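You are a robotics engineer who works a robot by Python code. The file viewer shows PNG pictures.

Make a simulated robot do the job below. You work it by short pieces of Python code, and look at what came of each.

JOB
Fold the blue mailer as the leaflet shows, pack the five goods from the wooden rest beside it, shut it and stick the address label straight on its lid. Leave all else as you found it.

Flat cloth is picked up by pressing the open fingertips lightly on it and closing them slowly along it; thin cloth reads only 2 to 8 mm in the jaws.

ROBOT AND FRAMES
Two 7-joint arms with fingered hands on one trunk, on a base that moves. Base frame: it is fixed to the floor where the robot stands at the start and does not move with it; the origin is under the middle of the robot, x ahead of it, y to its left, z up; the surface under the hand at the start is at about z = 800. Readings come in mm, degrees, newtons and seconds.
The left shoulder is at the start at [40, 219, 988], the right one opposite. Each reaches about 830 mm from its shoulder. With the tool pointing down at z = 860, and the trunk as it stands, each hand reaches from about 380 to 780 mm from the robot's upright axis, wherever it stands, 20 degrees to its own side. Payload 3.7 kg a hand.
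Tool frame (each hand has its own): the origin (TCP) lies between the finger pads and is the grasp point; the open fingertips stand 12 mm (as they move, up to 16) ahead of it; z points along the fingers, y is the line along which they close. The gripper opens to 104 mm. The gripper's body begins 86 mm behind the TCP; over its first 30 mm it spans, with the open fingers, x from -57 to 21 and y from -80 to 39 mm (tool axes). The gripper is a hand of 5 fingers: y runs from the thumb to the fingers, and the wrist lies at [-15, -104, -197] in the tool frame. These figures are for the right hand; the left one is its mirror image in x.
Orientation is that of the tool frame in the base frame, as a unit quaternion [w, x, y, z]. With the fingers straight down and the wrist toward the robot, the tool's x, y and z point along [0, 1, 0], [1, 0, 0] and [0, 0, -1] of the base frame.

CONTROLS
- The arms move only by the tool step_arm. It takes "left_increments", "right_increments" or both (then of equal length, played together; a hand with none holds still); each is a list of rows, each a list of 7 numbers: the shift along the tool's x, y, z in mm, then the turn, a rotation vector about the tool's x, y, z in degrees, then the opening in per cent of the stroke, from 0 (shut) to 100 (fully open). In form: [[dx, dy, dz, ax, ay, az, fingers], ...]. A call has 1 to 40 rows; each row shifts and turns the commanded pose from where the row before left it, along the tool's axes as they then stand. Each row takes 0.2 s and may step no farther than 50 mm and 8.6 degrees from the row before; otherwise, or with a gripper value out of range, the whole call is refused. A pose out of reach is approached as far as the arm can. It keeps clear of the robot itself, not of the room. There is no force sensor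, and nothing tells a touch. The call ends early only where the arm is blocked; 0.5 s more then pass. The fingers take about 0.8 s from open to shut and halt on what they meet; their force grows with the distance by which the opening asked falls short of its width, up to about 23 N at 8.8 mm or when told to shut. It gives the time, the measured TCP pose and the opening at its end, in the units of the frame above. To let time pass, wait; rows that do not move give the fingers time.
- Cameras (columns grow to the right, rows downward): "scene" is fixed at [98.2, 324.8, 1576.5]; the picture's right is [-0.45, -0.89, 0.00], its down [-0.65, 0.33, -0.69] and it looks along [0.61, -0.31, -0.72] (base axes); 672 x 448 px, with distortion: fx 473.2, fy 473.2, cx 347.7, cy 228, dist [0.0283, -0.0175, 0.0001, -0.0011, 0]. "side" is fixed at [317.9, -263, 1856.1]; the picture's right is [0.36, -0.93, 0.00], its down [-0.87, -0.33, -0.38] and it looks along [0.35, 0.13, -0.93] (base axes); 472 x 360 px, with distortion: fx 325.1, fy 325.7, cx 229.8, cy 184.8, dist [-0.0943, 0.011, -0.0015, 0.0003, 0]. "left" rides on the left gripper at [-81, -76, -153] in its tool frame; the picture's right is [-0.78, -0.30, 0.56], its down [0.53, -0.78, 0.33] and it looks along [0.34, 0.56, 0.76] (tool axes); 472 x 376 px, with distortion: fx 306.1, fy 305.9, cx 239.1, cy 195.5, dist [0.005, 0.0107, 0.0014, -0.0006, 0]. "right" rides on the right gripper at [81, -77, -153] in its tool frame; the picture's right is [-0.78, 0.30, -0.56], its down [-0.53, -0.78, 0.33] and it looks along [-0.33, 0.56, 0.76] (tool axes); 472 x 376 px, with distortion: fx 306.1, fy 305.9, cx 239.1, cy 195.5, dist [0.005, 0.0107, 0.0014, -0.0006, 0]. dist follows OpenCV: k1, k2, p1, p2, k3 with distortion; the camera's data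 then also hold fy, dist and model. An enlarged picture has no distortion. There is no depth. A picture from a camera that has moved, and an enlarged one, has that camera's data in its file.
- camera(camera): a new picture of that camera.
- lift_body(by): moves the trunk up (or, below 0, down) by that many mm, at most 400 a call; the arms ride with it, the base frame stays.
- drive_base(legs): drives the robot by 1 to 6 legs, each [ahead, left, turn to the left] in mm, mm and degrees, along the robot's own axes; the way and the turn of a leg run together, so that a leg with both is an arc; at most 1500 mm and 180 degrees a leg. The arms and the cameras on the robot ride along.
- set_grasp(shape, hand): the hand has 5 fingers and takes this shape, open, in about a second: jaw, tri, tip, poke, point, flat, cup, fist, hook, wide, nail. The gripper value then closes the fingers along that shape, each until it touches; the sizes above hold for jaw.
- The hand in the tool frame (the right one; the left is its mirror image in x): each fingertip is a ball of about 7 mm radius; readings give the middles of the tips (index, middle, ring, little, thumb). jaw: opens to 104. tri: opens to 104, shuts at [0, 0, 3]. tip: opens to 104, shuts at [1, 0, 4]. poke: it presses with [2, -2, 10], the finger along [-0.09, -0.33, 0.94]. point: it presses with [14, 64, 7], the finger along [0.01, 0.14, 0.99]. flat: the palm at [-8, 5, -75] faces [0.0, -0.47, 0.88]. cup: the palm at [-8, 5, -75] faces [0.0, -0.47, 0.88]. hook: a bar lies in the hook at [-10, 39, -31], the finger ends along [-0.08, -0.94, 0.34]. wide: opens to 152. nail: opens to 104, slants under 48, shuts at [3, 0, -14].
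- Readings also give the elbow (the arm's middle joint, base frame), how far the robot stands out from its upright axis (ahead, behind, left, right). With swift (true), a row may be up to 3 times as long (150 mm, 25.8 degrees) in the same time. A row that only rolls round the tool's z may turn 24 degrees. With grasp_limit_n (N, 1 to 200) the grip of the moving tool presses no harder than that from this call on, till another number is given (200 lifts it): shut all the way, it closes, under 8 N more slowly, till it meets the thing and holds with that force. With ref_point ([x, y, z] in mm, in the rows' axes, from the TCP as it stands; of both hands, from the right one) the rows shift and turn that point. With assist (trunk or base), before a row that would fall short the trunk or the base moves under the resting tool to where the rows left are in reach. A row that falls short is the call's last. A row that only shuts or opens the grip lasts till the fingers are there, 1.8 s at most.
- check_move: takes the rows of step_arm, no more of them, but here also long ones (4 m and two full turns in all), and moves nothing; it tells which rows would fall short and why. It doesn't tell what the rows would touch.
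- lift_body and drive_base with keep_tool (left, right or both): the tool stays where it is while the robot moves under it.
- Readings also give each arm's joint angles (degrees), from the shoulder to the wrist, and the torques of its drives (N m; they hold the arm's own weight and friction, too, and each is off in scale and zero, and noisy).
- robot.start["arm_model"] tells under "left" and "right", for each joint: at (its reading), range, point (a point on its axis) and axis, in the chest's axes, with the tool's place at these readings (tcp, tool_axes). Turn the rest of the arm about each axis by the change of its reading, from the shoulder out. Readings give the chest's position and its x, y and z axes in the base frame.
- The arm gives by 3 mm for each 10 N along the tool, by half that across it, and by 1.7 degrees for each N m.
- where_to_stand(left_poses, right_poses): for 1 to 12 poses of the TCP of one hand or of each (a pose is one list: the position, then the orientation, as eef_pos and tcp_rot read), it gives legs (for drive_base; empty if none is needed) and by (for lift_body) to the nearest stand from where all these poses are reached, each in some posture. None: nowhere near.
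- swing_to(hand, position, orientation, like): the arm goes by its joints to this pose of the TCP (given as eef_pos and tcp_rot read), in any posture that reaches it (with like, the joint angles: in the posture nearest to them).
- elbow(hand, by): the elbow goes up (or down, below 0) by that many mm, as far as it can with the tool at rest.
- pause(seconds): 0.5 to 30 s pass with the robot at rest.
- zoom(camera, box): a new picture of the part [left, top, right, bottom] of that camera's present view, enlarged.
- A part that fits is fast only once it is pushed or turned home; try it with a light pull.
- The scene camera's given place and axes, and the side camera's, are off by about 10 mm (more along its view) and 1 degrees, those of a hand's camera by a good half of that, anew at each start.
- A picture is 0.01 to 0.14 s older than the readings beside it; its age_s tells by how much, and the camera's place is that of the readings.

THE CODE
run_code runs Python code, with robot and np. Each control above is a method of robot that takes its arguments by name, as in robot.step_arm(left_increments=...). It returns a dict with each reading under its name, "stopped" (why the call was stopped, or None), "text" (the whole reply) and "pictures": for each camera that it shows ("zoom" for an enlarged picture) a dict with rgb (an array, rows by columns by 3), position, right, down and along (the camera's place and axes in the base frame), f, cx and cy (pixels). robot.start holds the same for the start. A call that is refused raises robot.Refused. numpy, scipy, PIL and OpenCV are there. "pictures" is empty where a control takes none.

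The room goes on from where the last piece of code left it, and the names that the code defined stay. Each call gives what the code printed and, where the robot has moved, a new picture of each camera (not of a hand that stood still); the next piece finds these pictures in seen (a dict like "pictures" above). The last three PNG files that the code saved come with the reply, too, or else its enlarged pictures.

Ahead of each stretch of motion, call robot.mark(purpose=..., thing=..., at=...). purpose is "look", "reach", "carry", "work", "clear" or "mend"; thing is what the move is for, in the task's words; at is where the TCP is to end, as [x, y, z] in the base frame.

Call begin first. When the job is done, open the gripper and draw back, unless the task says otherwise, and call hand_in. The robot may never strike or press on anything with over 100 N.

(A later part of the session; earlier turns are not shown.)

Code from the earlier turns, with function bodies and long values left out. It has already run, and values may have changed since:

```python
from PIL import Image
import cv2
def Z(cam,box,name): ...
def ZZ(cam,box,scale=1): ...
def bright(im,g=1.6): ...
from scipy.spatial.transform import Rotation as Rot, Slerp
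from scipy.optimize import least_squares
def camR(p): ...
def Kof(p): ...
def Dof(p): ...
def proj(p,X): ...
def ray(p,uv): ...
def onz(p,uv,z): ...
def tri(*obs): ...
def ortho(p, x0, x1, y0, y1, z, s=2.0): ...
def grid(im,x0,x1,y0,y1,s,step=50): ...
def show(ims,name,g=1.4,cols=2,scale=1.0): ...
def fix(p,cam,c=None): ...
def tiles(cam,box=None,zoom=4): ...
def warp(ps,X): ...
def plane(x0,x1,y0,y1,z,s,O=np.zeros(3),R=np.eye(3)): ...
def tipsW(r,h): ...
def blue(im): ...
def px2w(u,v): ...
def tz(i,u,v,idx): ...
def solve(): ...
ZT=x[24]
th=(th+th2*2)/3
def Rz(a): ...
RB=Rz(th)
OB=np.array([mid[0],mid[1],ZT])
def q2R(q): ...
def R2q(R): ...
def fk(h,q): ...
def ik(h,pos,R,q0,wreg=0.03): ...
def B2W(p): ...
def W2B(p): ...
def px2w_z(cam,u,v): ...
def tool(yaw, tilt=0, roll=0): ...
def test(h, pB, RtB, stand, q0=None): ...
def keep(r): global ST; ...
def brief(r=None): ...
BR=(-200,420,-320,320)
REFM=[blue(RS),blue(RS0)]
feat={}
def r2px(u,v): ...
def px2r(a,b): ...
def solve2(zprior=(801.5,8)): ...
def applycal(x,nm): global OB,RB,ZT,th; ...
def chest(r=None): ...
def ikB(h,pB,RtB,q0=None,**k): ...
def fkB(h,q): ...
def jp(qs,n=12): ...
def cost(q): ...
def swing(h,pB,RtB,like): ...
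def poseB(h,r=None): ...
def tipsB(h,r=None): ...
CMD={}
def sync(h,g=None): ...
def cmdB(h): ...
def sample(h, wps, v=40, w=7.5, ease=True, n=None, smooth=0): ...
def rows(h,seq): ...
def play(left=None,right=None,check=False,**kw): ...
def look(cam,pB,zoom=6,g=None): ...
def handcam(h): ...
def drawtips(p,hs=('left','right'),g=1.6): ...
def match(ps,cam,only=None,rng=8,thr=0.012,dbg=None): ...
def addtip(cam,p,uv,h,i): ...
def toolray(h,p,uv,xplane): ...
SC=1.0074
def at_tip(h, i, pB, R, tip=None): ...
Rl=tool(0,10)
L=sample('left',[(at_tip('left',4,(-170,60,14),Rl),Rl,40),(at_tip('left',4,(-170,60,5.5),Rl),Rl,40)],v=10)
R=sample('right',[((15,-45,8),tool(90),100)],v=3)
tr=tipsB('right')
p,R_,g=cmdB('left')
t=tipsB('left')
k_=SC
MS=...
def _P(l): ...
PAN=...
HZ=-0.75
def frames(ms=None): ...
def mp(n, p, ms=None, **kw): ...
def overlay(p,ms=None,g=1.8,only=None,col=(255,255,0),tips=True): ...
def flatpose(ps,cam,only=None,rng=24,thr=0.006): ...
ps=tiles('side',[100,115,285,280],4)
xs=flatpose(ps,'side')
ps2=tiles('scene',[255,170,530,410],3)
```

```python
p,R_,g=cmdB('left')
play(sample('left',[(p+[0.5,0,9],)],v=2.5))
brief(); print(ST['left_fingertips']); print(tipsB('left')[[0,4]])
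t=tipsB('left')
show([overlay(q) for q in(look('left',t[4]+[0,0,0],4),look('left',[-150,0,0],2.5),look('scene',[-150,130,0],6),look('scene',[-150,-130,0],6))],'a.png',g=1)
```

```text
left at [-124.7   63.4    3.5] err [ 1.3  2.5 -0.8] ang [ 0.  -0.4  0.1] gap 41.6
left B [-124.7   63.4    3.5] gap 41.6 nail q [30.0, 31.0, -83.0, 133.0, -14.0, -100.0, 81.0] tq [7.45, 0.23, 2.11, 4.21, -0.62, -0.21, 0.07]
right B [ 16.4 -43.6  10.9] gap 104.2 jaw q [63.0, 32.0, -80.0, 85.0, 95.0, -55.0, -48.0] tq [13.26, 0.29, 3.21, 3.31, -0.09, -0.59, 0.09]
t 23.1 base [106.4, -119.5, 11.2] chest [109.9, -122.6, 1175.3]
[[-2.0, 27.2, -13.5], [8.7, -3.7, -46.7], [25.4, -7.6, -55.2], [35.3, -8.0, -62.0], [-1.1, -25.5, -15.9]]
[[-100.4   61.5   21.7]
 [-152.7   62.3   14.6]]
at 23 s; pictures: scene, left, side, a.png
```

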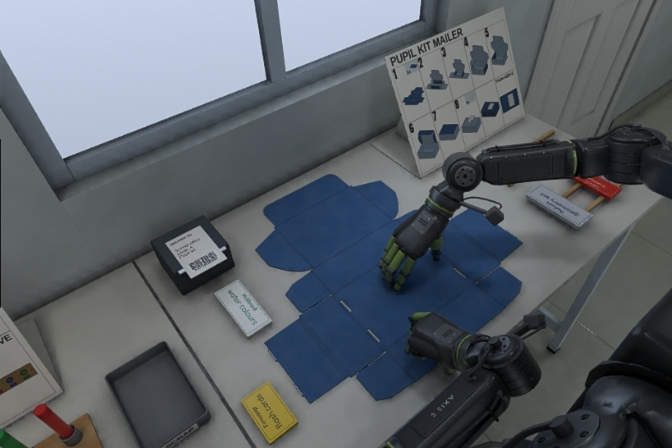

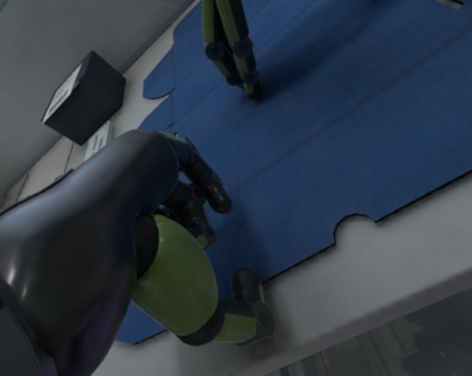

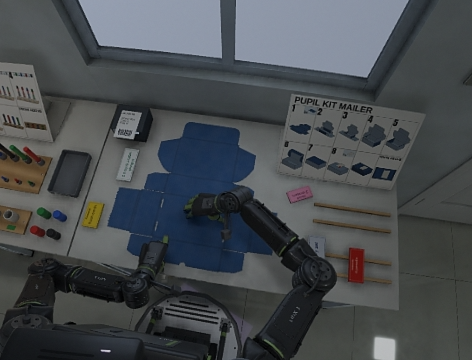

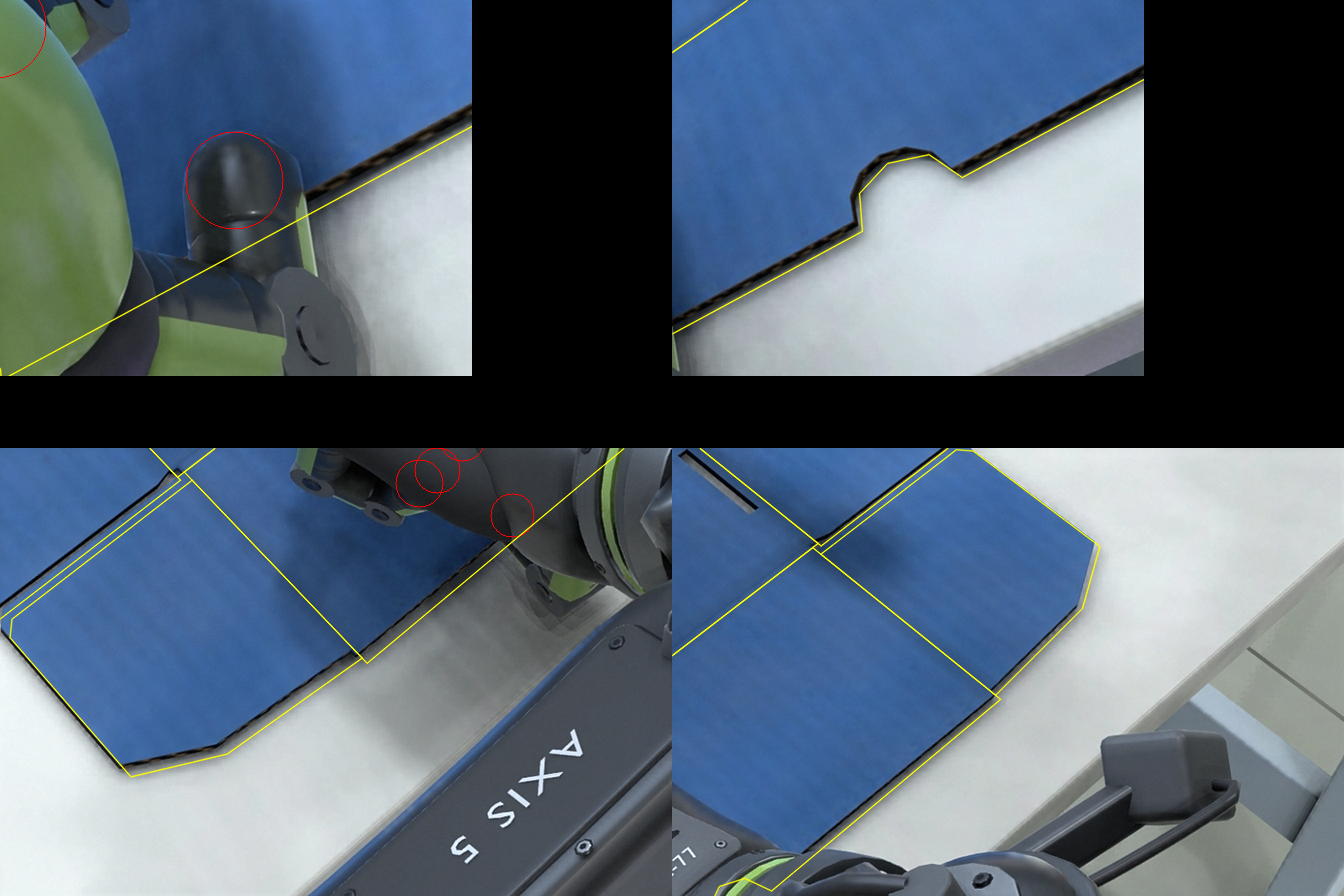

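```python
robot.mark(purpose='work',thing='blue mailer (slide it to the table edge)',at=B2W([-135,-45,10]).tolist())
p,R_,g=cmdB('right')
play(None,sample('right',[(p+[-50,0,0],)],v=14))
brief(); print(ST['right_fingertips'])
MS['u']=5.5-50
ps=tiles('side',[100,115,285,290],4); xs=flatpose(ps,'side',rng=36); MS.update(u=xs[0],v=xs[1],a=xs[2])
show([overlay(look('scene',[0,0,0],1.8)),overlay(look('side',[0,0,0],2.2))],'a.png',g=1)
```

```text
right at [-32.1 -45.   11.4] err [ 2.9 -0.   4.9] ang [ 1.  -0.6 -0.3] gap 103.8
left B [-125.1   63.3    4.6] gap 41.6 nail q [30.0, 31.0, -83.0, 133.0, -14.0, -100.0, 81.0] tq [7.61, 0.2, 1.68, 3.87, -0.64, -0.19, 0.16]
right B [-32.1 -45.   11.4] gap 103.8 jaw q [61.0, 37.0, -82.0, 98.0, 89.0, -52.0, -39.0] tq [11.07, 0.49, 2.71, 4.02, 0.31, -0.88, -0.04]
t 24.6 base [106.3, -119.5, 11.2] chest [109.8, -122.8, 1175.3]
[[6.4, 58.5, 4.0], [-12.6, 58.0, 4.5], [-28.2, 59.7, 1.3], [-43.6, 56.5, -18.3], [0.1, -58.6, 2.1]]
Traceback (most recent call last):
  File "code30", line 7, in <module>
    ps=tiles('side',[100,115,285,290],4); xs=flatpose(ps,'side',rng=36); MS.update(u=xs[0],v=xs[1],a=xs[2])
                                             ~~~~~~~~^^^^^^^^^^^^^^^^^^
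  File "code28", line 52, in flatpose
    s=least_squares(lambda x:((A@Rz(np.radians(x[2])).T)[:,:2]+x[:2]-Bq[:,:2]).ravel(),[MS['u'],MS['v'],MS['a']],loss='cauchy',f_scale=0.5)
  File "code28", line 52, in <lambda>
    s=least_squares(lambda x:((A@Rz(np.radians(x[2])).T)[:,:2]+x[:2]-Bq[:,:2]).ravel(),[MS['u'],MS['v'],MS['a']],loss='cauchy',f_scale=0.5)
                               ~^~~~~~~~~~~~~~~~~~~~~~~
ValueError: matmul: Input operand 1 has a mismatch in its core dimension 0, with gufunc signature (n?,k),(k,m?)->(n?,m?) (size 3 is different from 0)
at 25 s; pictures: scene, right, side, 249_zoom.png, 250_zoom.png, 251_zoom.png
```

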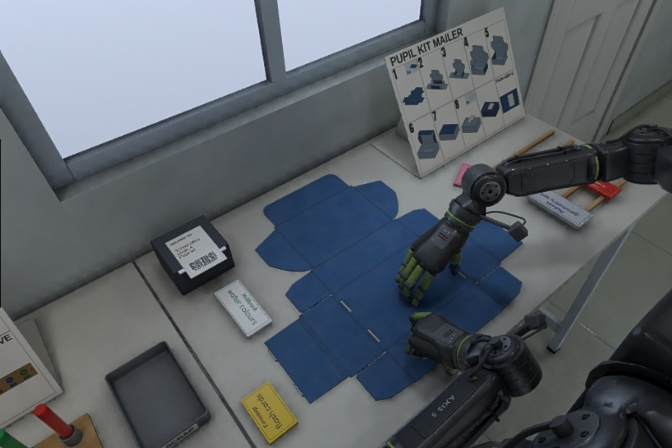

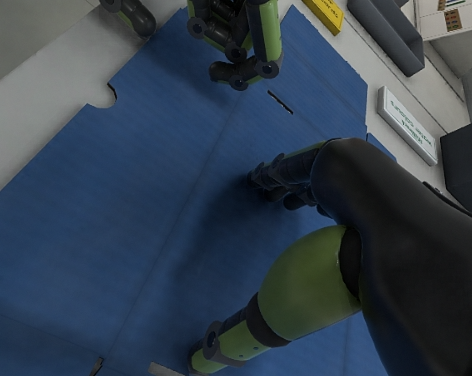

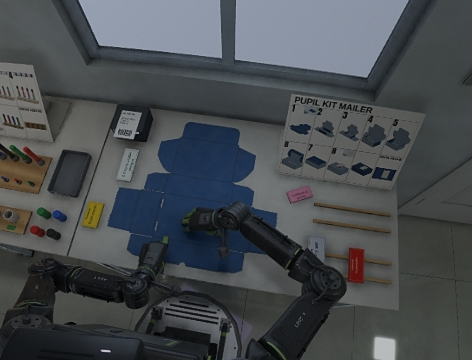

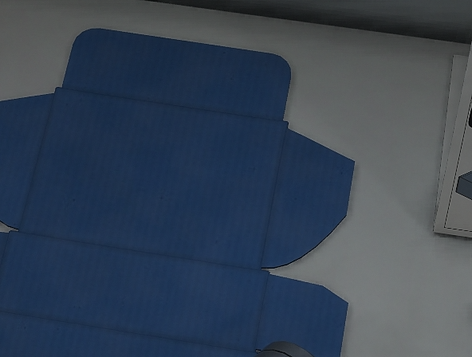

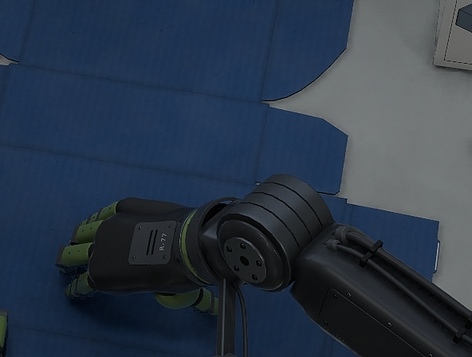

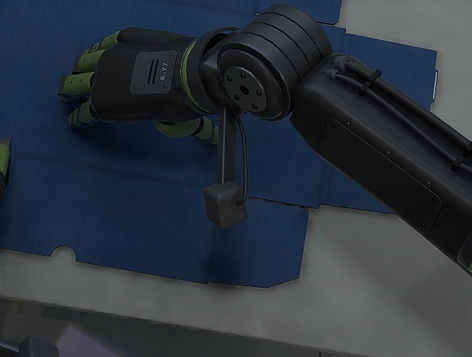

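```python
MS['u']=5.5
xs=flatpose(ps,'side'); MS.update(u=xs[0],v=xs[1],a=xs[2])
t=tipsB('left'); tr=tipsB('right'); print(t[[0,4]],tr)
qs=[look('right',t[4],7),look('right',t[0],7),look('left',tr[0],8),look('left',tr[4],8)]
show([overlay(q,g=2.4) for q in qs],'a.png',g=1,scale=1.5)
```

```text
side pose [5.48, 0.0, -0.65] n 21 res 0.3
[[-100.8   61.4   22.8]
 [-156.1   62.3   13.4]] [[ -38.1   13.6    8.3]
 [ -19.1   13.     8. ]
 [  -3.5   14.5   11.4]
 [  11.6   10.9   31.1]
 [ -32.5 -103.6    8.3]]
at 25 s; pictures: a.png
```

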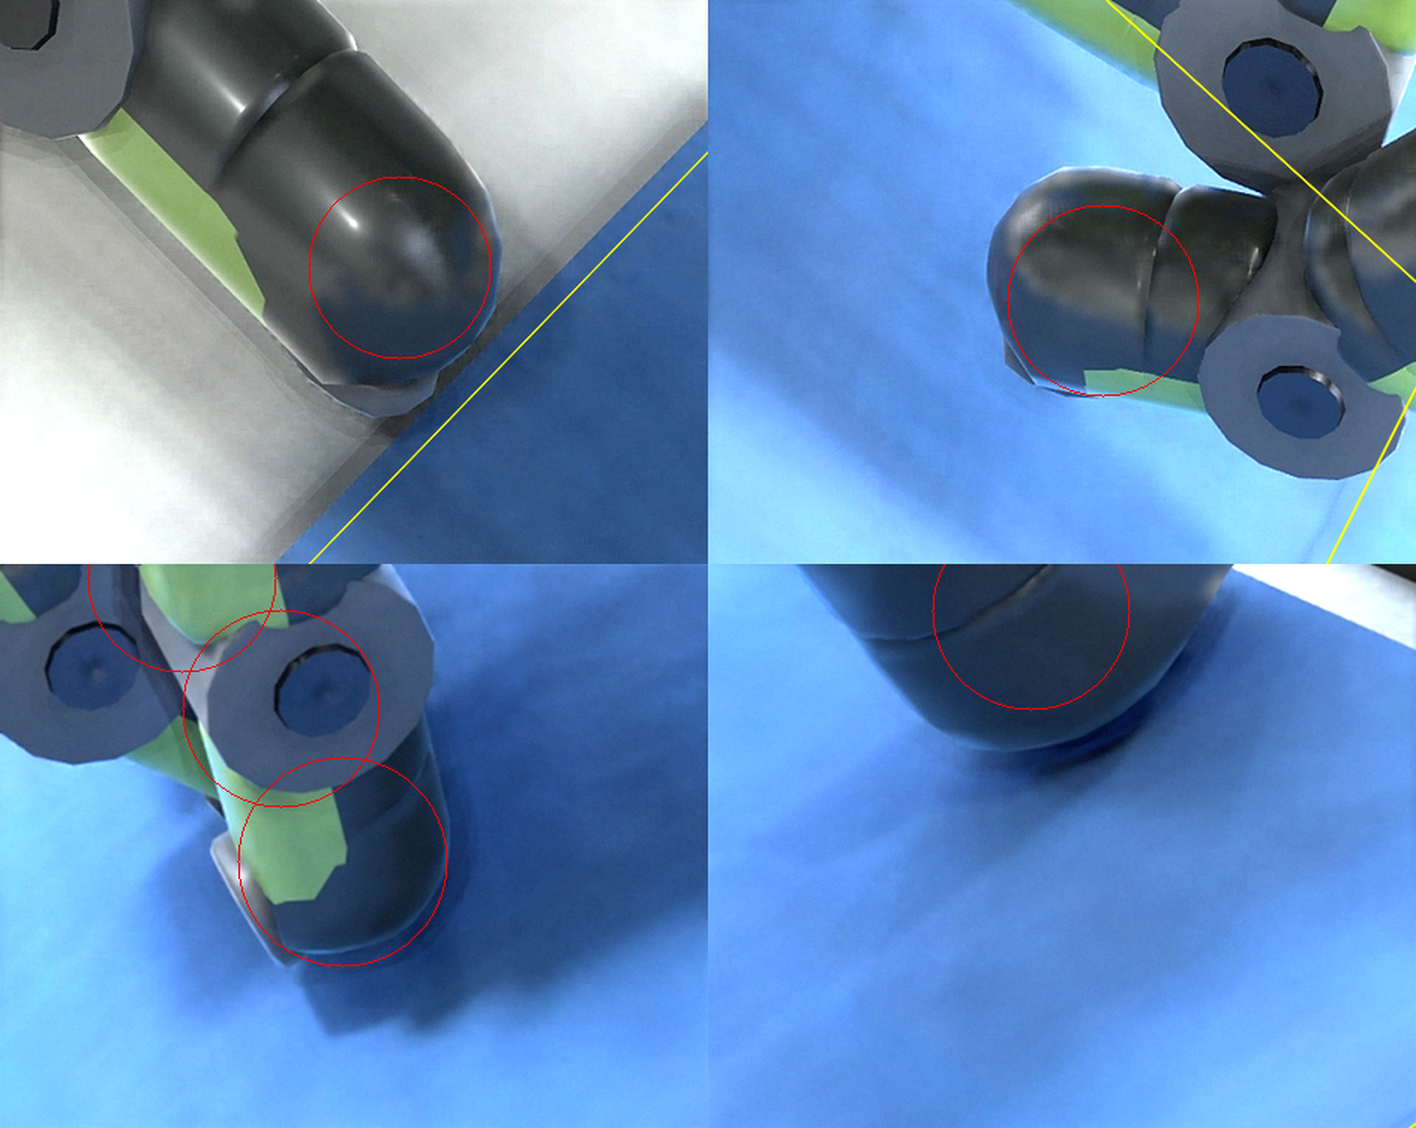

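```python
robot.mark(purpose='mend',thing='blue mailer (set the finger pads on the base)',at=B2W([20,-28,-8]).tolist())
play(None,sample('right',[(cmdB('right')[0]+[12,4,12],)],v=14))
keep(robot.set_grasp(shape='wide',hand='right')); print(ST['right_fingertips'],ST['right_finger_gap']); sync('right',100)
print(tipsB('right')); tr=tipsB('right')
qs=[look('left',tr[0],5),look('left',tr[4],5),look('right',tr[0],4),look('scene',tr[0],6)]
show([drawtips(q,g=2.2) for q in qs],'a.png',g=1)
```

```text
right at [-22.  -41.4  19.3] err [ 1.  -0.4  0.8] ang [ 0.1 -0.   0. ] gap 104.1
[[6.1, 82.2, -12.9], [-10.7, 79.8, -10.9], [-27.8, 78.6, -14.1], [-45.0, 73.8, -33.3], [0.6, -83.2, -14.1]] 150.0
[[ -28.3   40.9   32.6]
 [ -11.5   38.5   30.6]
 [   5.6   37.4   33.8]
 [  22.8   32.6   53. ]
 [ -22.4 -124.5   33.4]]
at 26 s; pictures: scene, right, side, a.png
```

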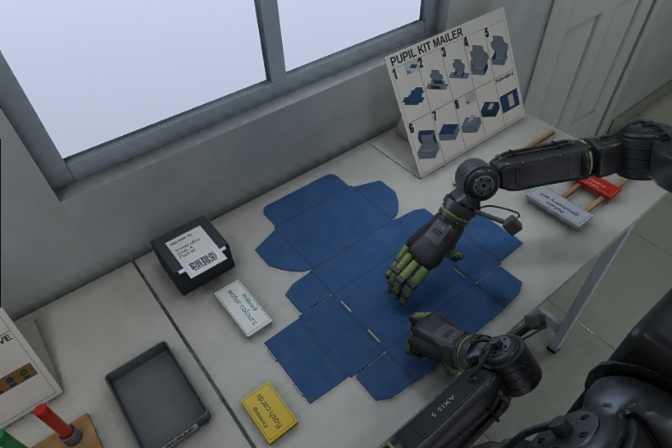

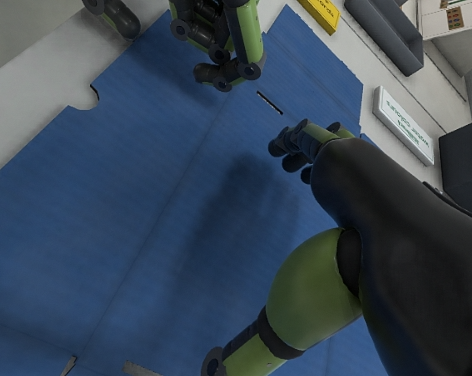

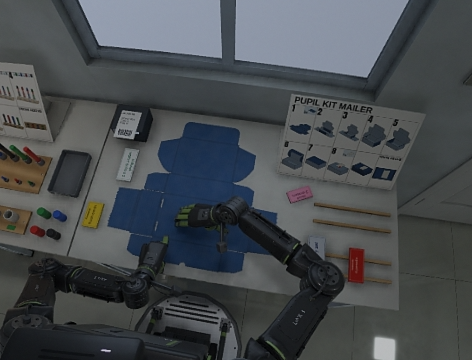

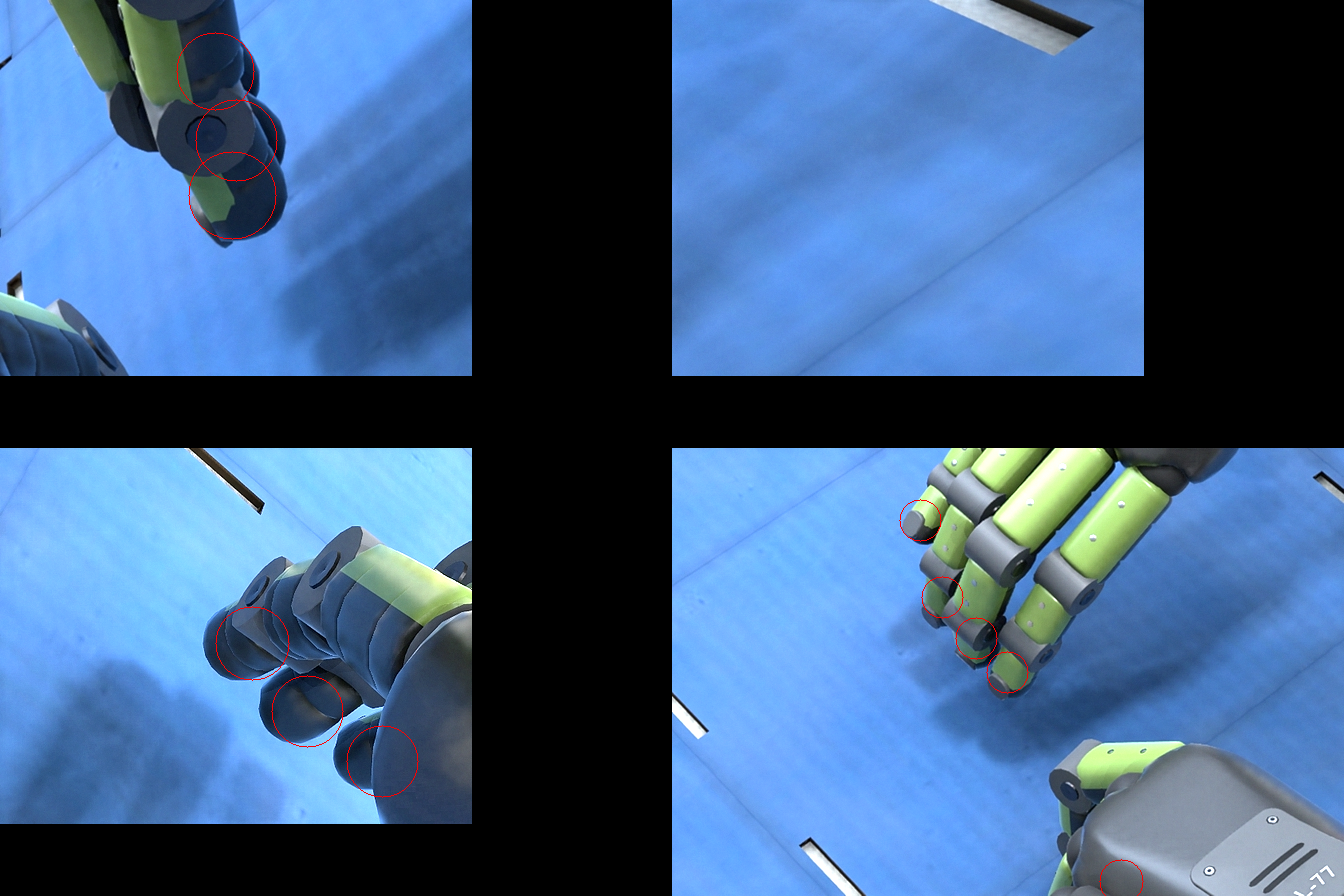

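```python
keep(robot.set_grasp(shape='flat',hand='right')); print(ST['right_fingertips'],ST['right_finger_gap']); sync('right',100)
print(tipsB('right')); tr=tipsB('right')
qs=[look('left',tr[0],3),look('side',tr[0]+[0,-100,60],4),look('right',tr[0],2),look('scene',tr[0]+[0,-80,50],3)]
show([drawtips(q,g=2.0) for q in qs],'a.png',g=1)
```

```text
[[12.4, 96.2, -25.2], [-11.0, 104.7, -18.9], [-32.2, 96.0, -20.6], [-54.2, 76.3, -36.9], [53.5, 50.4, -47.2]] 0.0
[[-34.5  54.8  44.8]
 [-11.1  63.3  38.5]
 [ 10.1  54.6  40.2]
 [ 32.1  34.9  56.5]
 [-75.6   8.9  66.7]]
at 27 s; pictures: scene, right, side, a.png
```

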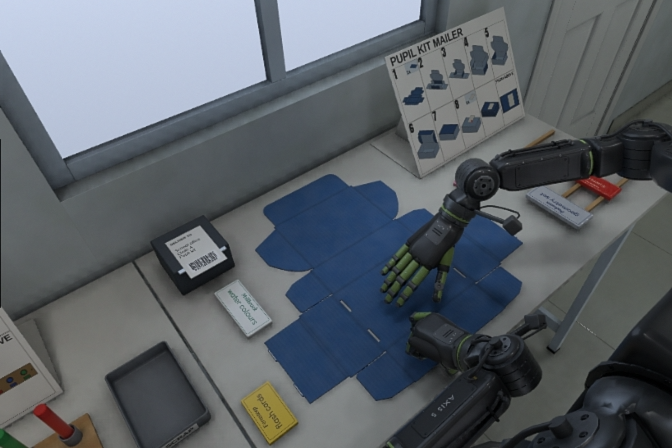

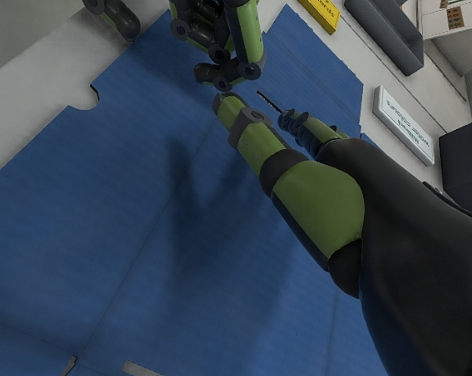

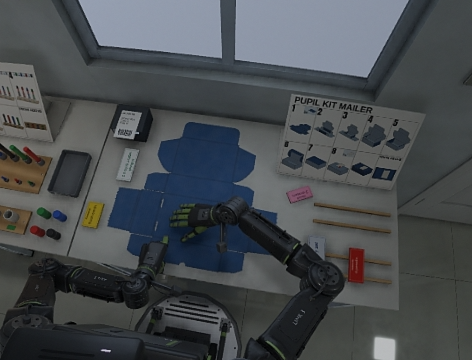

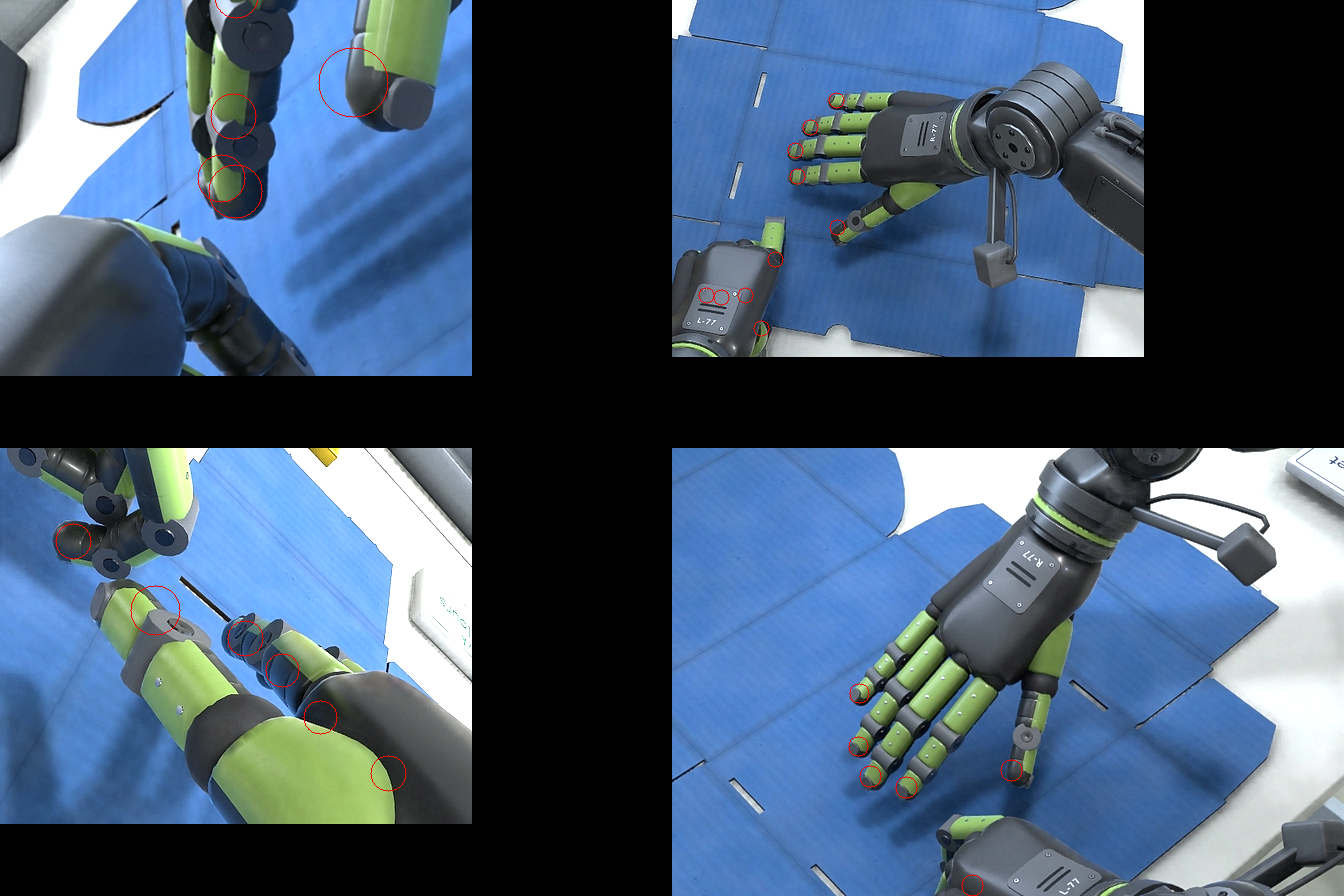

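```python
FT=np.array(ST['right_fingertips']); Rr=tool(55,3,-6)
P=lambda u,v,z: at_tip('right',1,(u,v,z),Rr,FT[1])
print((P(40,0,7)+FT@Rr.T))
robot.mark(purpose='reach',thing='blue mailer, base panel',at=B2W(P(40,0,0)).tolist())
play(None,sample('right',[(P(40,0,22),Rr),(P(40,0,-1),Rr)],v=16)); brief(); print(ST['right_fingertips']); print(tipsB('right'))
robot.mark(purpose='work',thing='blue mailer (slide it to the table edge)',at=B2W(P(-110,0,0)).tolist())
play(None,sample('right',[(P(20,0,-1),Rr)],v=8)); brief(); print(ST['right_fingertips']); print(tipsB('right'))
MS['u']-=10
ps=tiles('side',[100,115,285,290],4); xs=flatpose(ps,'side',rng=36); MS.update(u=xs[0],v=xs[1],a=xs[2])
show([overlay(look('scene',[0,0,0],1.8)),overlay(look('left',tipsB('right')[1],3))],'a.png',g=1)
```

```text
[[ 15.4   6.6  10.4]
 [ 40.    0.    7. ]
 [ 52.  -19.3  10.4]
 [ 56.7 -47.8  27.9]
 [-46.7  -6.8  25.5]]
right at [-26.9 -79.3 -22.8] err [-0.2  0.4  3.6] ang [ 0.5 -0.4 -0.2] gap 0.0
left B [-126.2   63.1    3.4] gap 41.6 nail q [30.0, 31.0, -82.0, 133.0, -14.0, -100.0, 81.0] tq [7.9, 0.47, 1.79, 3.8, -0.61, -0.17, 0.12]
right B [-26.9 -79.3 -22.8] gap 0.0 flat q [49.0, 45.0, -80.0, 111.0, 39.0, -44.0, 17.0] tq [10.98, 0.79, 4.29, 3.95, -0.18, 0.05, 0.0]
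t 29.4 base [106.3, -119.5, 11.2] chest [107.8, -123.5, 1174.9]
[[10.4, 97.5, -25.1], [-12.3, 108.1, -22.4], [-31.2, 97.1, -24.2], [-54.8, 78.0, -37.1], [41.6, 57.1, -47.0]]
[[ 17.7   6.5   7.2]
 [ 42.4   2.    7.5]
 [ 51.2 -17.9  10.6]
 [ 57.7 -47.   24.7]
 [-33.5  -8.2  23.1]]
right at [-44.5 -77.7 -24. ] err [2.2 1.9 2.4] ang [ 0.8 -0.6 -0.3] gap 0.0
left B [-125.6   62.5    5.2] gap 41.6 nail q [30.0, 31.0, -82.0, 133.0, -14.0, -100.0, 81.0] tq [7.55, 0.12, 1.57, 3.94, -0.63, -0.15, 0.16]
right B [-44.5 -77.7 -24. ] gap 0.0 flat q [46.0, 46.0, -79.0, 115.0, 35.0, -45.0, 20.0] tq [9.11, 1.63, 2.46, 4.51, 0.36, -0.44, -0.14]
t 30.7 base [106.3, -119.5, 11.2] chest [108.6, -123.2, 1175.2]
[[12.4, 95.9, -24.7], [-11.2, 107.4, -21.5], [-31.2, 97.1, -24.2], [-54.8, 78.0, -37.1], [41.6, 57.1, -47.0]]
[[ -2.3   7.7   5.9]
 [ 23.8   3.3   6. ]
 [ 33.6 -16.6  10. ]
 [ 40.  -45.8  24. ]
 [-51.1  -6.8  22.2]]
side pose [-2.17, 1.49, -0.68] n 21 res 0.6
at 31 s; pictures: scene, right, side, a.png
```

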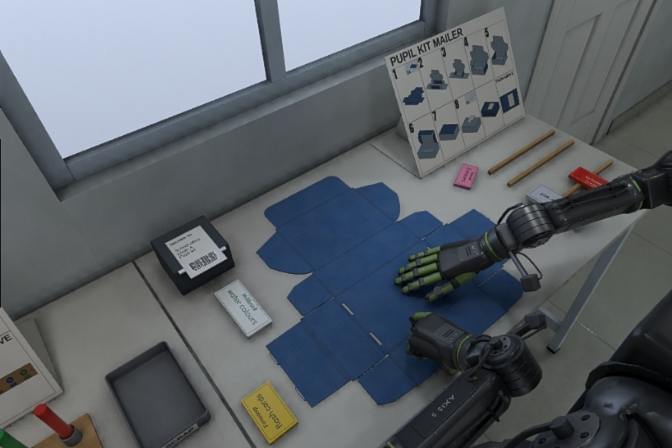

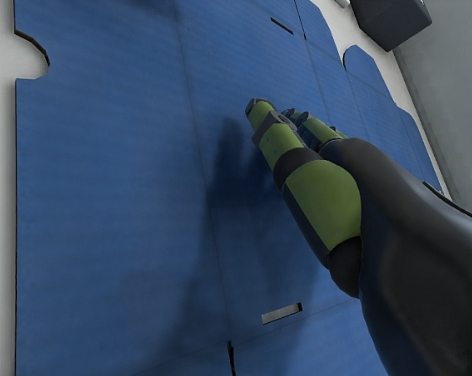

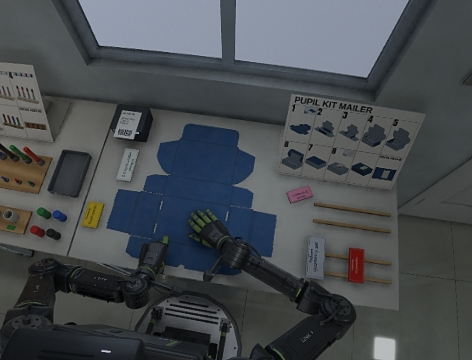

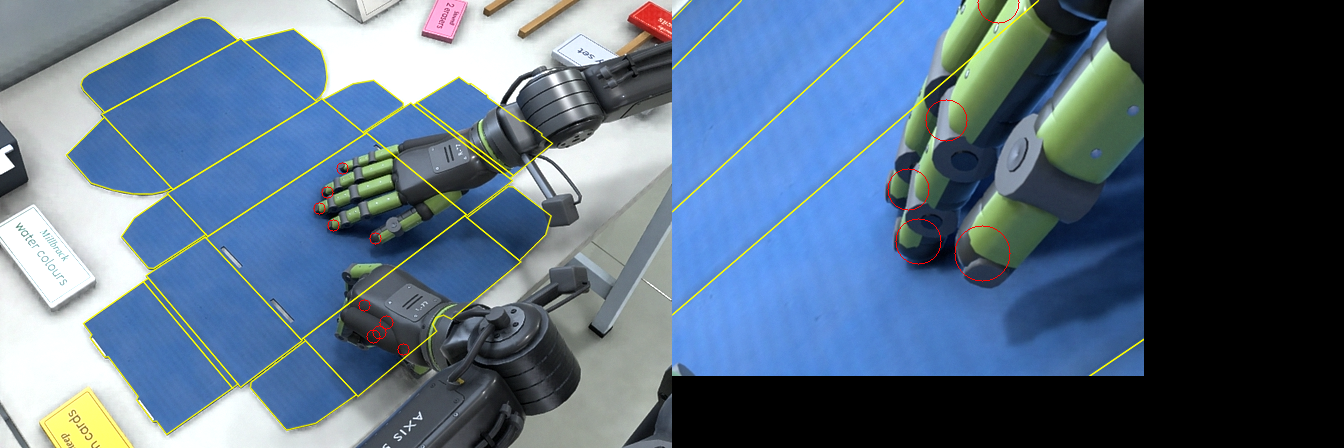

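```python
def drive(a,l=0,t=0,**k):
    b0=np.array(ST['robot x, y, heading']); r=keep(robot.drive_base(legs=[[a,l,t]],**k)); b1=np.array(ST['robot x, y, heading'])
    R=Rz(np.radians(b1[2]-b0[2]))
    for h in('left','right'):
        if k.get('keep_tool') in(h,'both'): continue
        CMD[h][0]=np.r_[b1[:2],0]+R@(CMD[h][0]-np.r_[b0[:2],0]); CMD[h][1]=R@CMD[h][1]
    print('base B',W2B([b1[0],b1[1],ZT]),b1[2]-np.degrees(th)); return r
drive(-60); brief(); print(ST['right_fingertips']); print(tipsB('right'))
ps=tiles('side',[95,115,285,295],4)
def search(ps,cam,us):
    best=None
    for u in us:
        MS['u']=u
        try: xs=flatpose(ps,cam,rng=30); MS.update(u=xs[0],v=xs[1],a=xs[2]); return xs
        except Exception as e: pass
search(ps,'side',[-55,-30,-10])
show([overlay(look('scene',[0,0,0],1.8)),overlay(look('left',tipsB('right')[1],3))],'a.png',g=1)
```

```text
base B [-511.    -0.5    0. ] -0.16342238585789026
left B [-186.5   63.9    4.5] gap 41.6 nail q [30.0, 31.0, -82.0, 133.0, -14.0, -100.0, 81.0] tq [7.71, 0.89, 1.74, 3.67, -0.55, -0.09, 0.15]
right B [-105.3  -77.4  -22.5] gap 0.0 flat q [46.0, 46.0, -79.0, 115.0, 35.0, -45.0, 20.0] tq [9.88, 2.71, 2.5, 2.24, 0.1, -0.87, -0.06]
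t 32.2 base [51.4, -138.0, 11.4] chest [48.5, -134.0, 1174.6]
[[10.5, 95.2, -23.2], [-7.3, 106.8, -20.0], [-31.2, 97.1, -24.2], [-54.8, 78.0, -37.1], [41.6, 57.1, -47.0]]
[[ -62.8    6.6    6.5]
 [ -41.3    6.     6.1]
 [ -27.9  -15.7   12.1]
 [ -21.3  -44.9   26. ]
 [-112.8   -6.8   24. ]]
side pose [-31.77, 2.85, -0.96] n 20 res 0.2
at 32 s; pictures: scene, right, left, side, a.png
```

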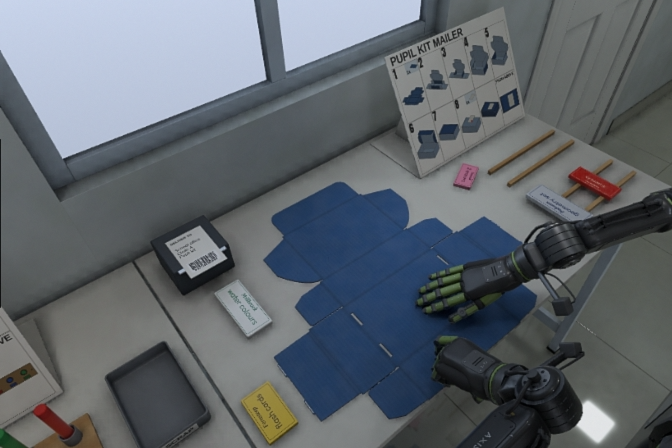

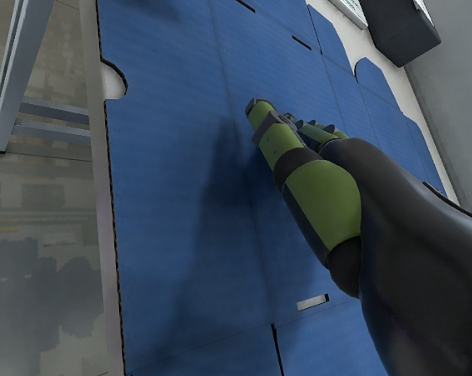

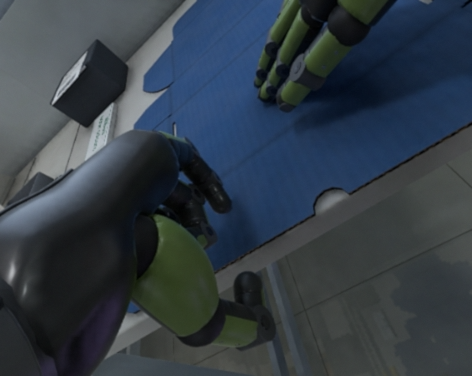

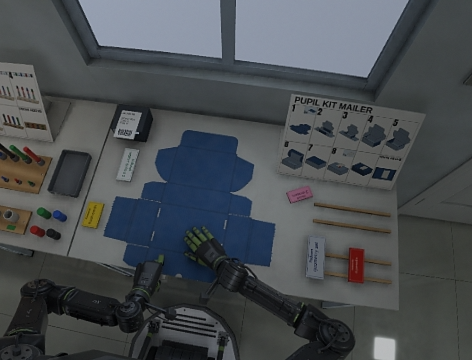

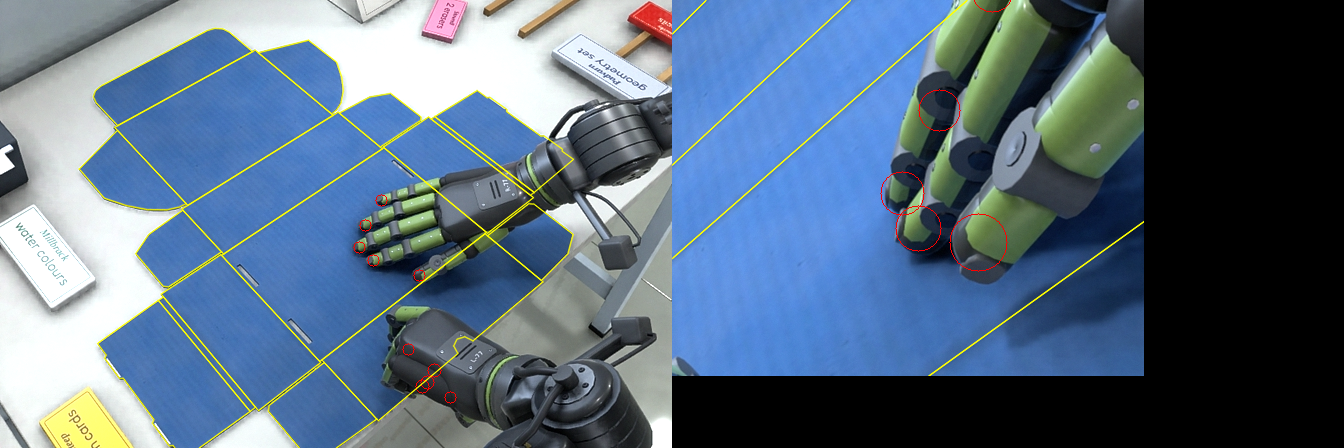

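```python
MCP=np.array([[11,24,-72],[-11,28,-70],[-32,24,-72],[-50,10,-80.]]); TB=np.array([12,-38,-103.])
def chain(a,b,L,bend):
    d=b-a; n=np.linalg.norm(d); e=d/n; f=bend-e*(bend@e); f/=np.linalg.norm(f)
    best=None
    for q in np.radians(np.arange(0,115,2)):
        ang=np.array([0,-q,-1.8*q]); pts=np.cumsum(np.array(L)[:,None]*np.c_[np.cos(ang),np.sin(ang)],0)
        if np.linalg.norm(pts[-1])<=n: break
    r=-np.arctan2(pts[-1,1],pts[-1,0]); pts=pts@np.array([[np.cos(r),np.sin(r)],[-np.sin(r),np.cos(r)]]); pts*=n/np.linalg.norm(pts[-1])
    return [a]+[a+p[0]*e+p[1]*f for p in pts]
def seg(a,b,r,tag,st=8):
    n=max(2,int(np.linalg.norm(np.array(b)-np.array(a))/max(st,r*0.6))+1); return [(p,r,tag) for p in np.linspace(a,b,n)]
_hc={}
def handmodel(h,tips):
    key=(h,np.round(tips).tobytes())
    if key in _hc: return _hc[key]
    sg=np.array([1 if h=='right' else -1,1,1]); T=np.array(tips,float)*sg; s=[]
    for i in range(4):
        d=T[i]-MCP[i]; c=chain(MCP[i],T[i],[45,25,18],np.array([0,d[2],-d[1]]))
        s+=seg(c[0],c[1],10,'imrl'[i]+'1')+seg(c[1],c[2],9,'imrl'[i]+'2')+seg(c[2],c[3],7.5,'imrl'[i]+'3')
    c=chain(TB,T[4],[46,40,23],np.array([0.3,-1,0.2])); s+=seg(c[0],c[1],15,'t1')+seg(c[1],c[2],11,'t2')+seg(c[2],c[3],9,'t3')
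    for (y,z,r) in((-55,-125,20),(-32,-110,18),(-10,-97,16),(12,-83,13)): s+=seg([-58+r,y,z],[22-r,y,z],r,'palm')
    W=np.array([-15,-104,-197.]); a=np.array([0,.6,.8]); s+=seg(W+20*a,W+60*a,38,'ring'); s.append((W,58,'wrist'))
    cam=np.array([81,-77,-153.])-12*np.array([-.33,.56,.76]); s.append((cam,24,'cam')); s+=seg(W+40*a,cam,9,'boom')
    _hc[key]=(np.array([p for p,_,_ in s])*sg,np.array([r for _,r,_ in s]),[t for _,_,t in s]); return _hc[key]
SH={'jaw100':np.array([[6.4,58.5,4],[-10.9,58.7,4],[-28.2,59.7,1.3],[-43.6,56.5,-18.3],[0.1,-58.6,2.1]]),'jaw0':np.array([[6,7,4],[-11,7,4],[-27,8,0],[-42,10,-12],[0,-8,3.]]),
 'flat':np.array([[11,97,-25],[-11,106,-20],[-32,96.5,-22],[-54.5,77,-37],[45,55,-47.]]),'nail40':np.array([[2,27.2,-13.5],[-8.7,-3.7,-46.7],[-25.4,-7.6,-55.2],[-35.3,-8,-62],[.9,-28.3,-15.3]])}
def shp(h,n):
    t=SH['jaw0']+(SH['jaw100']-SH['jaw0'])*n/100 if not isinstance(n,str) else SH[n]
    return t*[1 if h=='right' else -1,1,1]
def spheres(h,pB=None,R=None,tips=None):
    if pB is None: pB,R=poseB(h)
    P,r,t=handmodel(h,np.array(ST[h+'_fingertips']) if tips is None else tips); return P@R.T+pB,r,t
def drawhand(im,p,sp,col=(255,80,255)):
    for x_,r,_ in zip(*sp):
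        X=B2W(x_)
        if (X-p['position'])@p['along']<30: continue
        a=proj(p,X)[0]
        if abs(a).max()<5000: cv2.circle(im,(int(a[0]),int(a[1])),int(r*p['f']/((X-p['position'])@p['along'])),col,1)
    return im
ims=[]
for cam,z in(('scene',2.2),('side',3.5)):
    q=look(cam,[-190,-20,60],z); im=bright(q['rgb'],2).copy()
    for h in('left','right'): drawhand(im,q,spheres(h))
    ims.append(np.array(Image.fromarray(im).resize((im.shape[1]*700//im.shape[0],700),Image.LANCZOS)))
show(ims,'a.png',g=1,cols=1)
```

```text
at 32 s; pictures: a.png
```

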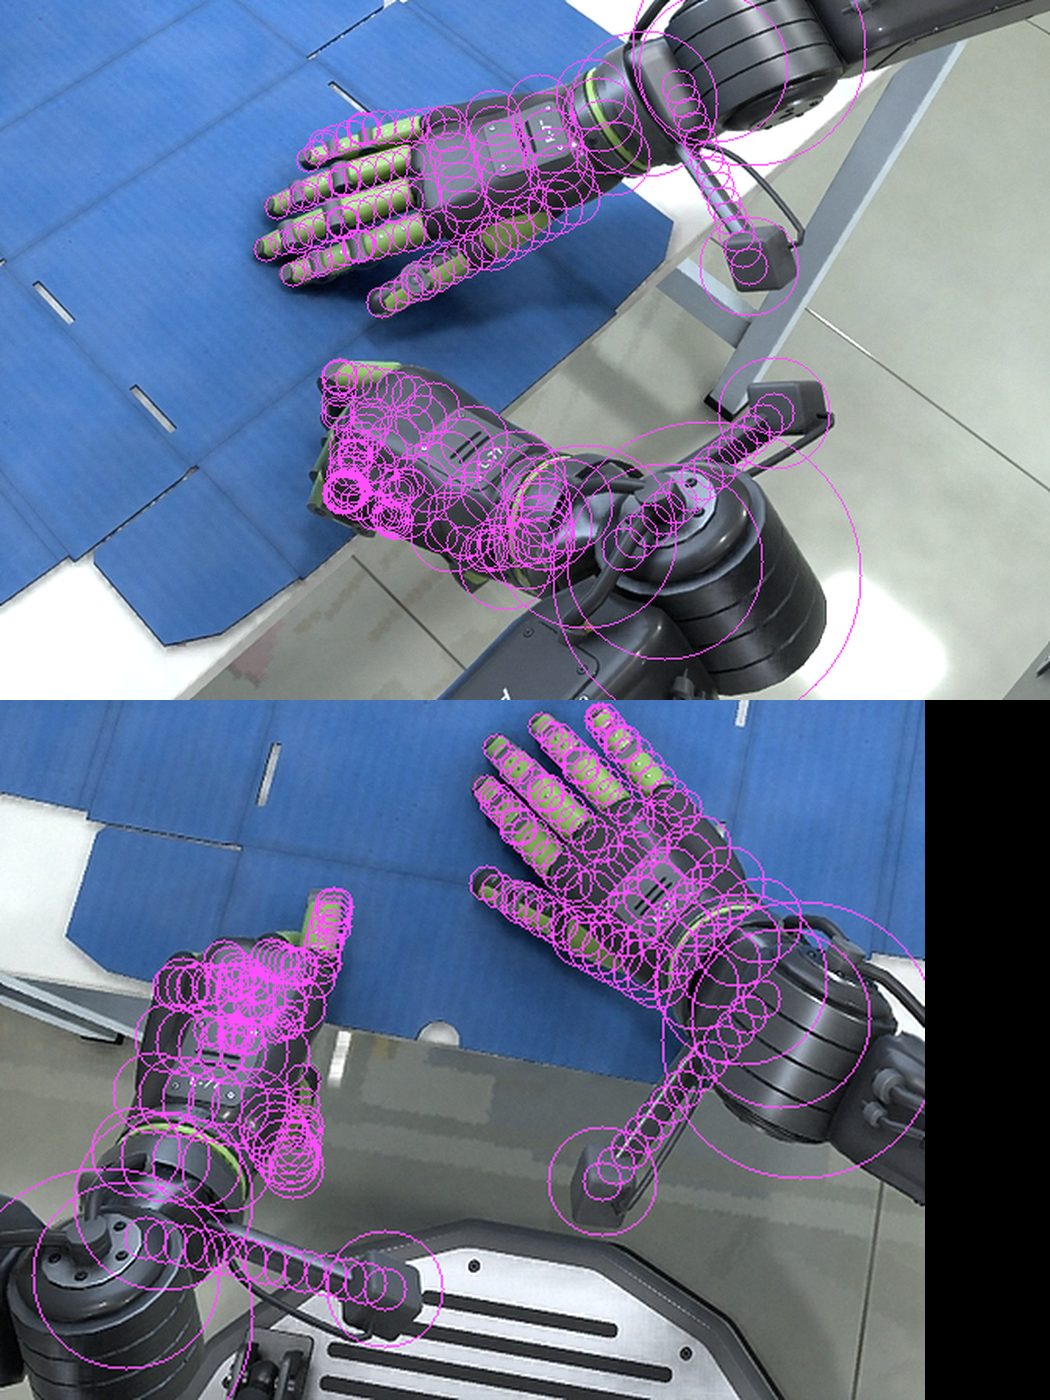

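```python
TB=np.array([8,-36,-100.]); _hc.clear()
def polydist(P,poly):
    a=poly[:,:2]; b=np.roll(a,-1,0); d=b-a; q=P[:,None,:2]-a[None]
    t=np.clip((q*d).sum(2)/(d*d).sum(1),0,1); e=np.linalg.norm(q-t[...,None]*d,axis=2).min(1)
    cr=((a[None,:,1]>P[:,None,1])!=(b[None,:,1]>P[:,None,1]))&(P[:,None,0]<a[None,:,0]+(P[:,None,1]-a[None,:,1])*d[None,:,0]/np.where(d[:,1]==0,1e-9,d[:,1])[None])
    e[cr.sum(1)%2==1]=0
    return np.hypot(e,np.maximum(np.abs(P[:,2]+0.75)-0.75,0))
OBST={'table':((-190,425),(-760,1000),(-40,-1.5)),'disp':((272,400),(230,348),(0,74)),'water':((105,238),(244,304),(0,20)),'flash':((-81,11),(312,368),(0,15)),'eras':((110,195),(-420,-305),(0,20)),'geo':((-130,20),(-480,-410),(0,35)),'wall':((425,500),(-900,900),(0,900)),'leaf':((222,420),(-700,-260),(0,40)),'leaf2':((250,420),(-700,-260),(0,110)),'leaf3':((285,420),(-700,-260),(0,270))}
def clear(sp,ms=None,lim=10,other=None):
    P,r,t=sp; out={}
    for n,(R,tt) in frames(ms).items():
        d=polydist((P-tt)@R,PAN[n][2])-r
        for i in np.where(d<lim)[0]: k=n+':'+t[i]; out[k]=min(out.get(k,99),round(float(d[i]),1))
    for n,bx in OBST.items():
        lo=np.array([b[0] for b in bx]);hi=np.array([b[1] for b in bx]); d=np.linalg.norm(np.maximum(0,np.maximum(lo-P,P-hi)),axis=1)-r; i=d.argmin()
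        if d[i]<lim: out[n+':'+t[i]]=round(float(d[i]),1)
    if other is not None:
        d=np.linalg.norm(P[:,None]-other[0][None],axis=2)-r[:,None]-other[1][None]; i,j=np.unravel_index(d.argmin(),d.shape)
        if d[i,j]<lim+15: out['HAND '+t[i]+'/'+other[2][j]]=round(float(d[i,j]),1)
    return out
def ikS(h,pB,RtB,stand,q0=None):
    # stand = (u,v,heading,chest z)
    Rc=Rz(np.radians(stand[2])); c=np.array([stand[0],stand[1],stand[3]-ZT])
    q,e=ik(h,Rc.T@(np.array(pB)-c),Rc.T@RtB,np.array([50,35,-65,90,60,-70,0.]) if q0 is None else q0); return q.round(0),round(float(e),1)
def tp(h,shape,i,pB,R): return np.array(pB,float)-R@shp(h,shape)[i]
u0=-145
ms={**MS,'u':u0,'v':0,'a':0}
cases=[('L wing start','left','flat',1,(u0+245,165,10),tool(-70,12)),('L wing end','left','flat',1,(u0+20,150,150),tool(-70,12)),('R seesaw','right','flat',1,(u0-70,0,0),tool(45,3,-6)),('R hold','right','flat',1,(u0+10,0,6),tool(45,3,-6)),('R far','right','flat',1,(45,0,6),tool(45,3,-6)),('L front','left','nail40',4,(u0-145,60,-10),tool(0,10)),('L front mid','left','nail40',4,(u0-130,60,55),tool(0,10))]
for stand in((-511,0,0,1175),(-540,0,-15,1175),(-560,20,-25,1175),(-600,0,0,1175)):
    print(stand)
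    for n,h,s_,i,pB,R in cases: print('  ',n,*ikS(h,tp(h,s_,i,pB,R),R,stand))
for n,h,s_,i,pB,R in cases[:1]: print(n,clear(spheres(h,tp(h,s_,i,pB,R),R,shp(h,s_)),{**ms,'back':12}))
```

```text
(-511, 0, 0, 1175)
   L wing start [ 45.  32. -34.  48.  95. -70. -82.] 0.0
   L wing end [ 43.  87. -62. 123. 118. -39. -56.] 0.0
   R seesaw [  5.  45. -70. 142.  -8. -69.  35.] 0.0
   R hold [ 16.  42. -64. 134.   9. -67.  29.] 0.0
   R far [ 38.  34. -61. 103.  34. -56.  14.] 0.0
   L front [  3.  29. -74. 135. -35. -94.  70.] 0.0
   L front mid [   2.   21.  -65.  144.  -34. -103.   54.] 0.1
(-540, 0, -15, 1175)
   L wing start [ 29.  48. -21.  56. 101. -68. -81.] 0.0
   L wing end [  78.  107. -101.  126.  127.  -36.  -66.] 0.0
   R seesaw [ 19.  34. -72. 132.  10. -67.  20.] 0.0
   R hold [ 30.  29. -69. 121.  22. -65.  17.] 0.0
   R far [ 49.  13. -69.  81.  44. -52.  -1.] 0.0
   L front [ -3.  35. -66. 138. -37. -98.  78.] 0.0
   L front mid [ -11.   19.  -51.  144.  -43. -100.   54.] 16.6
(-560, 20, -25, 1175)
   L wing start [ 13.  53.  -5.  61. 102. -66. -79.] 0.0
   L wing end [ 11. 123. -65. 128.  29.  26.  38.] 0.0
   R seesaw [ 28.  29. -74. 125.  22. -63.  11.] 0.0
   R hold [ 37.  22. -73. 111.  32. -61.   7.] 0.0
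   R far [ 54.   0. -71.  64.  54. -48. -16.] 0.0
   L front [  -8.   35.  -60.  139.  -38. -101.   82.] 0.0
   L front mid [-19.  14. -42. 144. -48. -98.  52.] 18.9
(-600, 0, 0, 1175)
   L wing start [  65.   18.  -51.    8.  108.  -67. -101.] 27.7
   L wing end [ 30.  64. -32. 105. 104. -61. -50.] 0.0
   R seesaw [ 17.  42. -63. 132.  10. -65.  29.] 0.0
   R hold [ 28.  39. -61. 120.  23. -62.  23.] 0.0
   R far [ 48.  26. -63.  81.  46. -50.   1.] 0.0
   L front [ 13.  27. -65. 127. -20. -89.  66.] 0.0
   L front mid [  19.   24.  -61.  134.  -13. -100.   60.] 0.0
L wing start {'wL:i2': -4.3, 'wL:i3': -2.8, 'wL:m2': 5.7, 'wL:m3': 8.0, 'table:r3': 4.0, 'water:r1': 8.4}
at 32 s; pictures: none, as the robot has not moved
```

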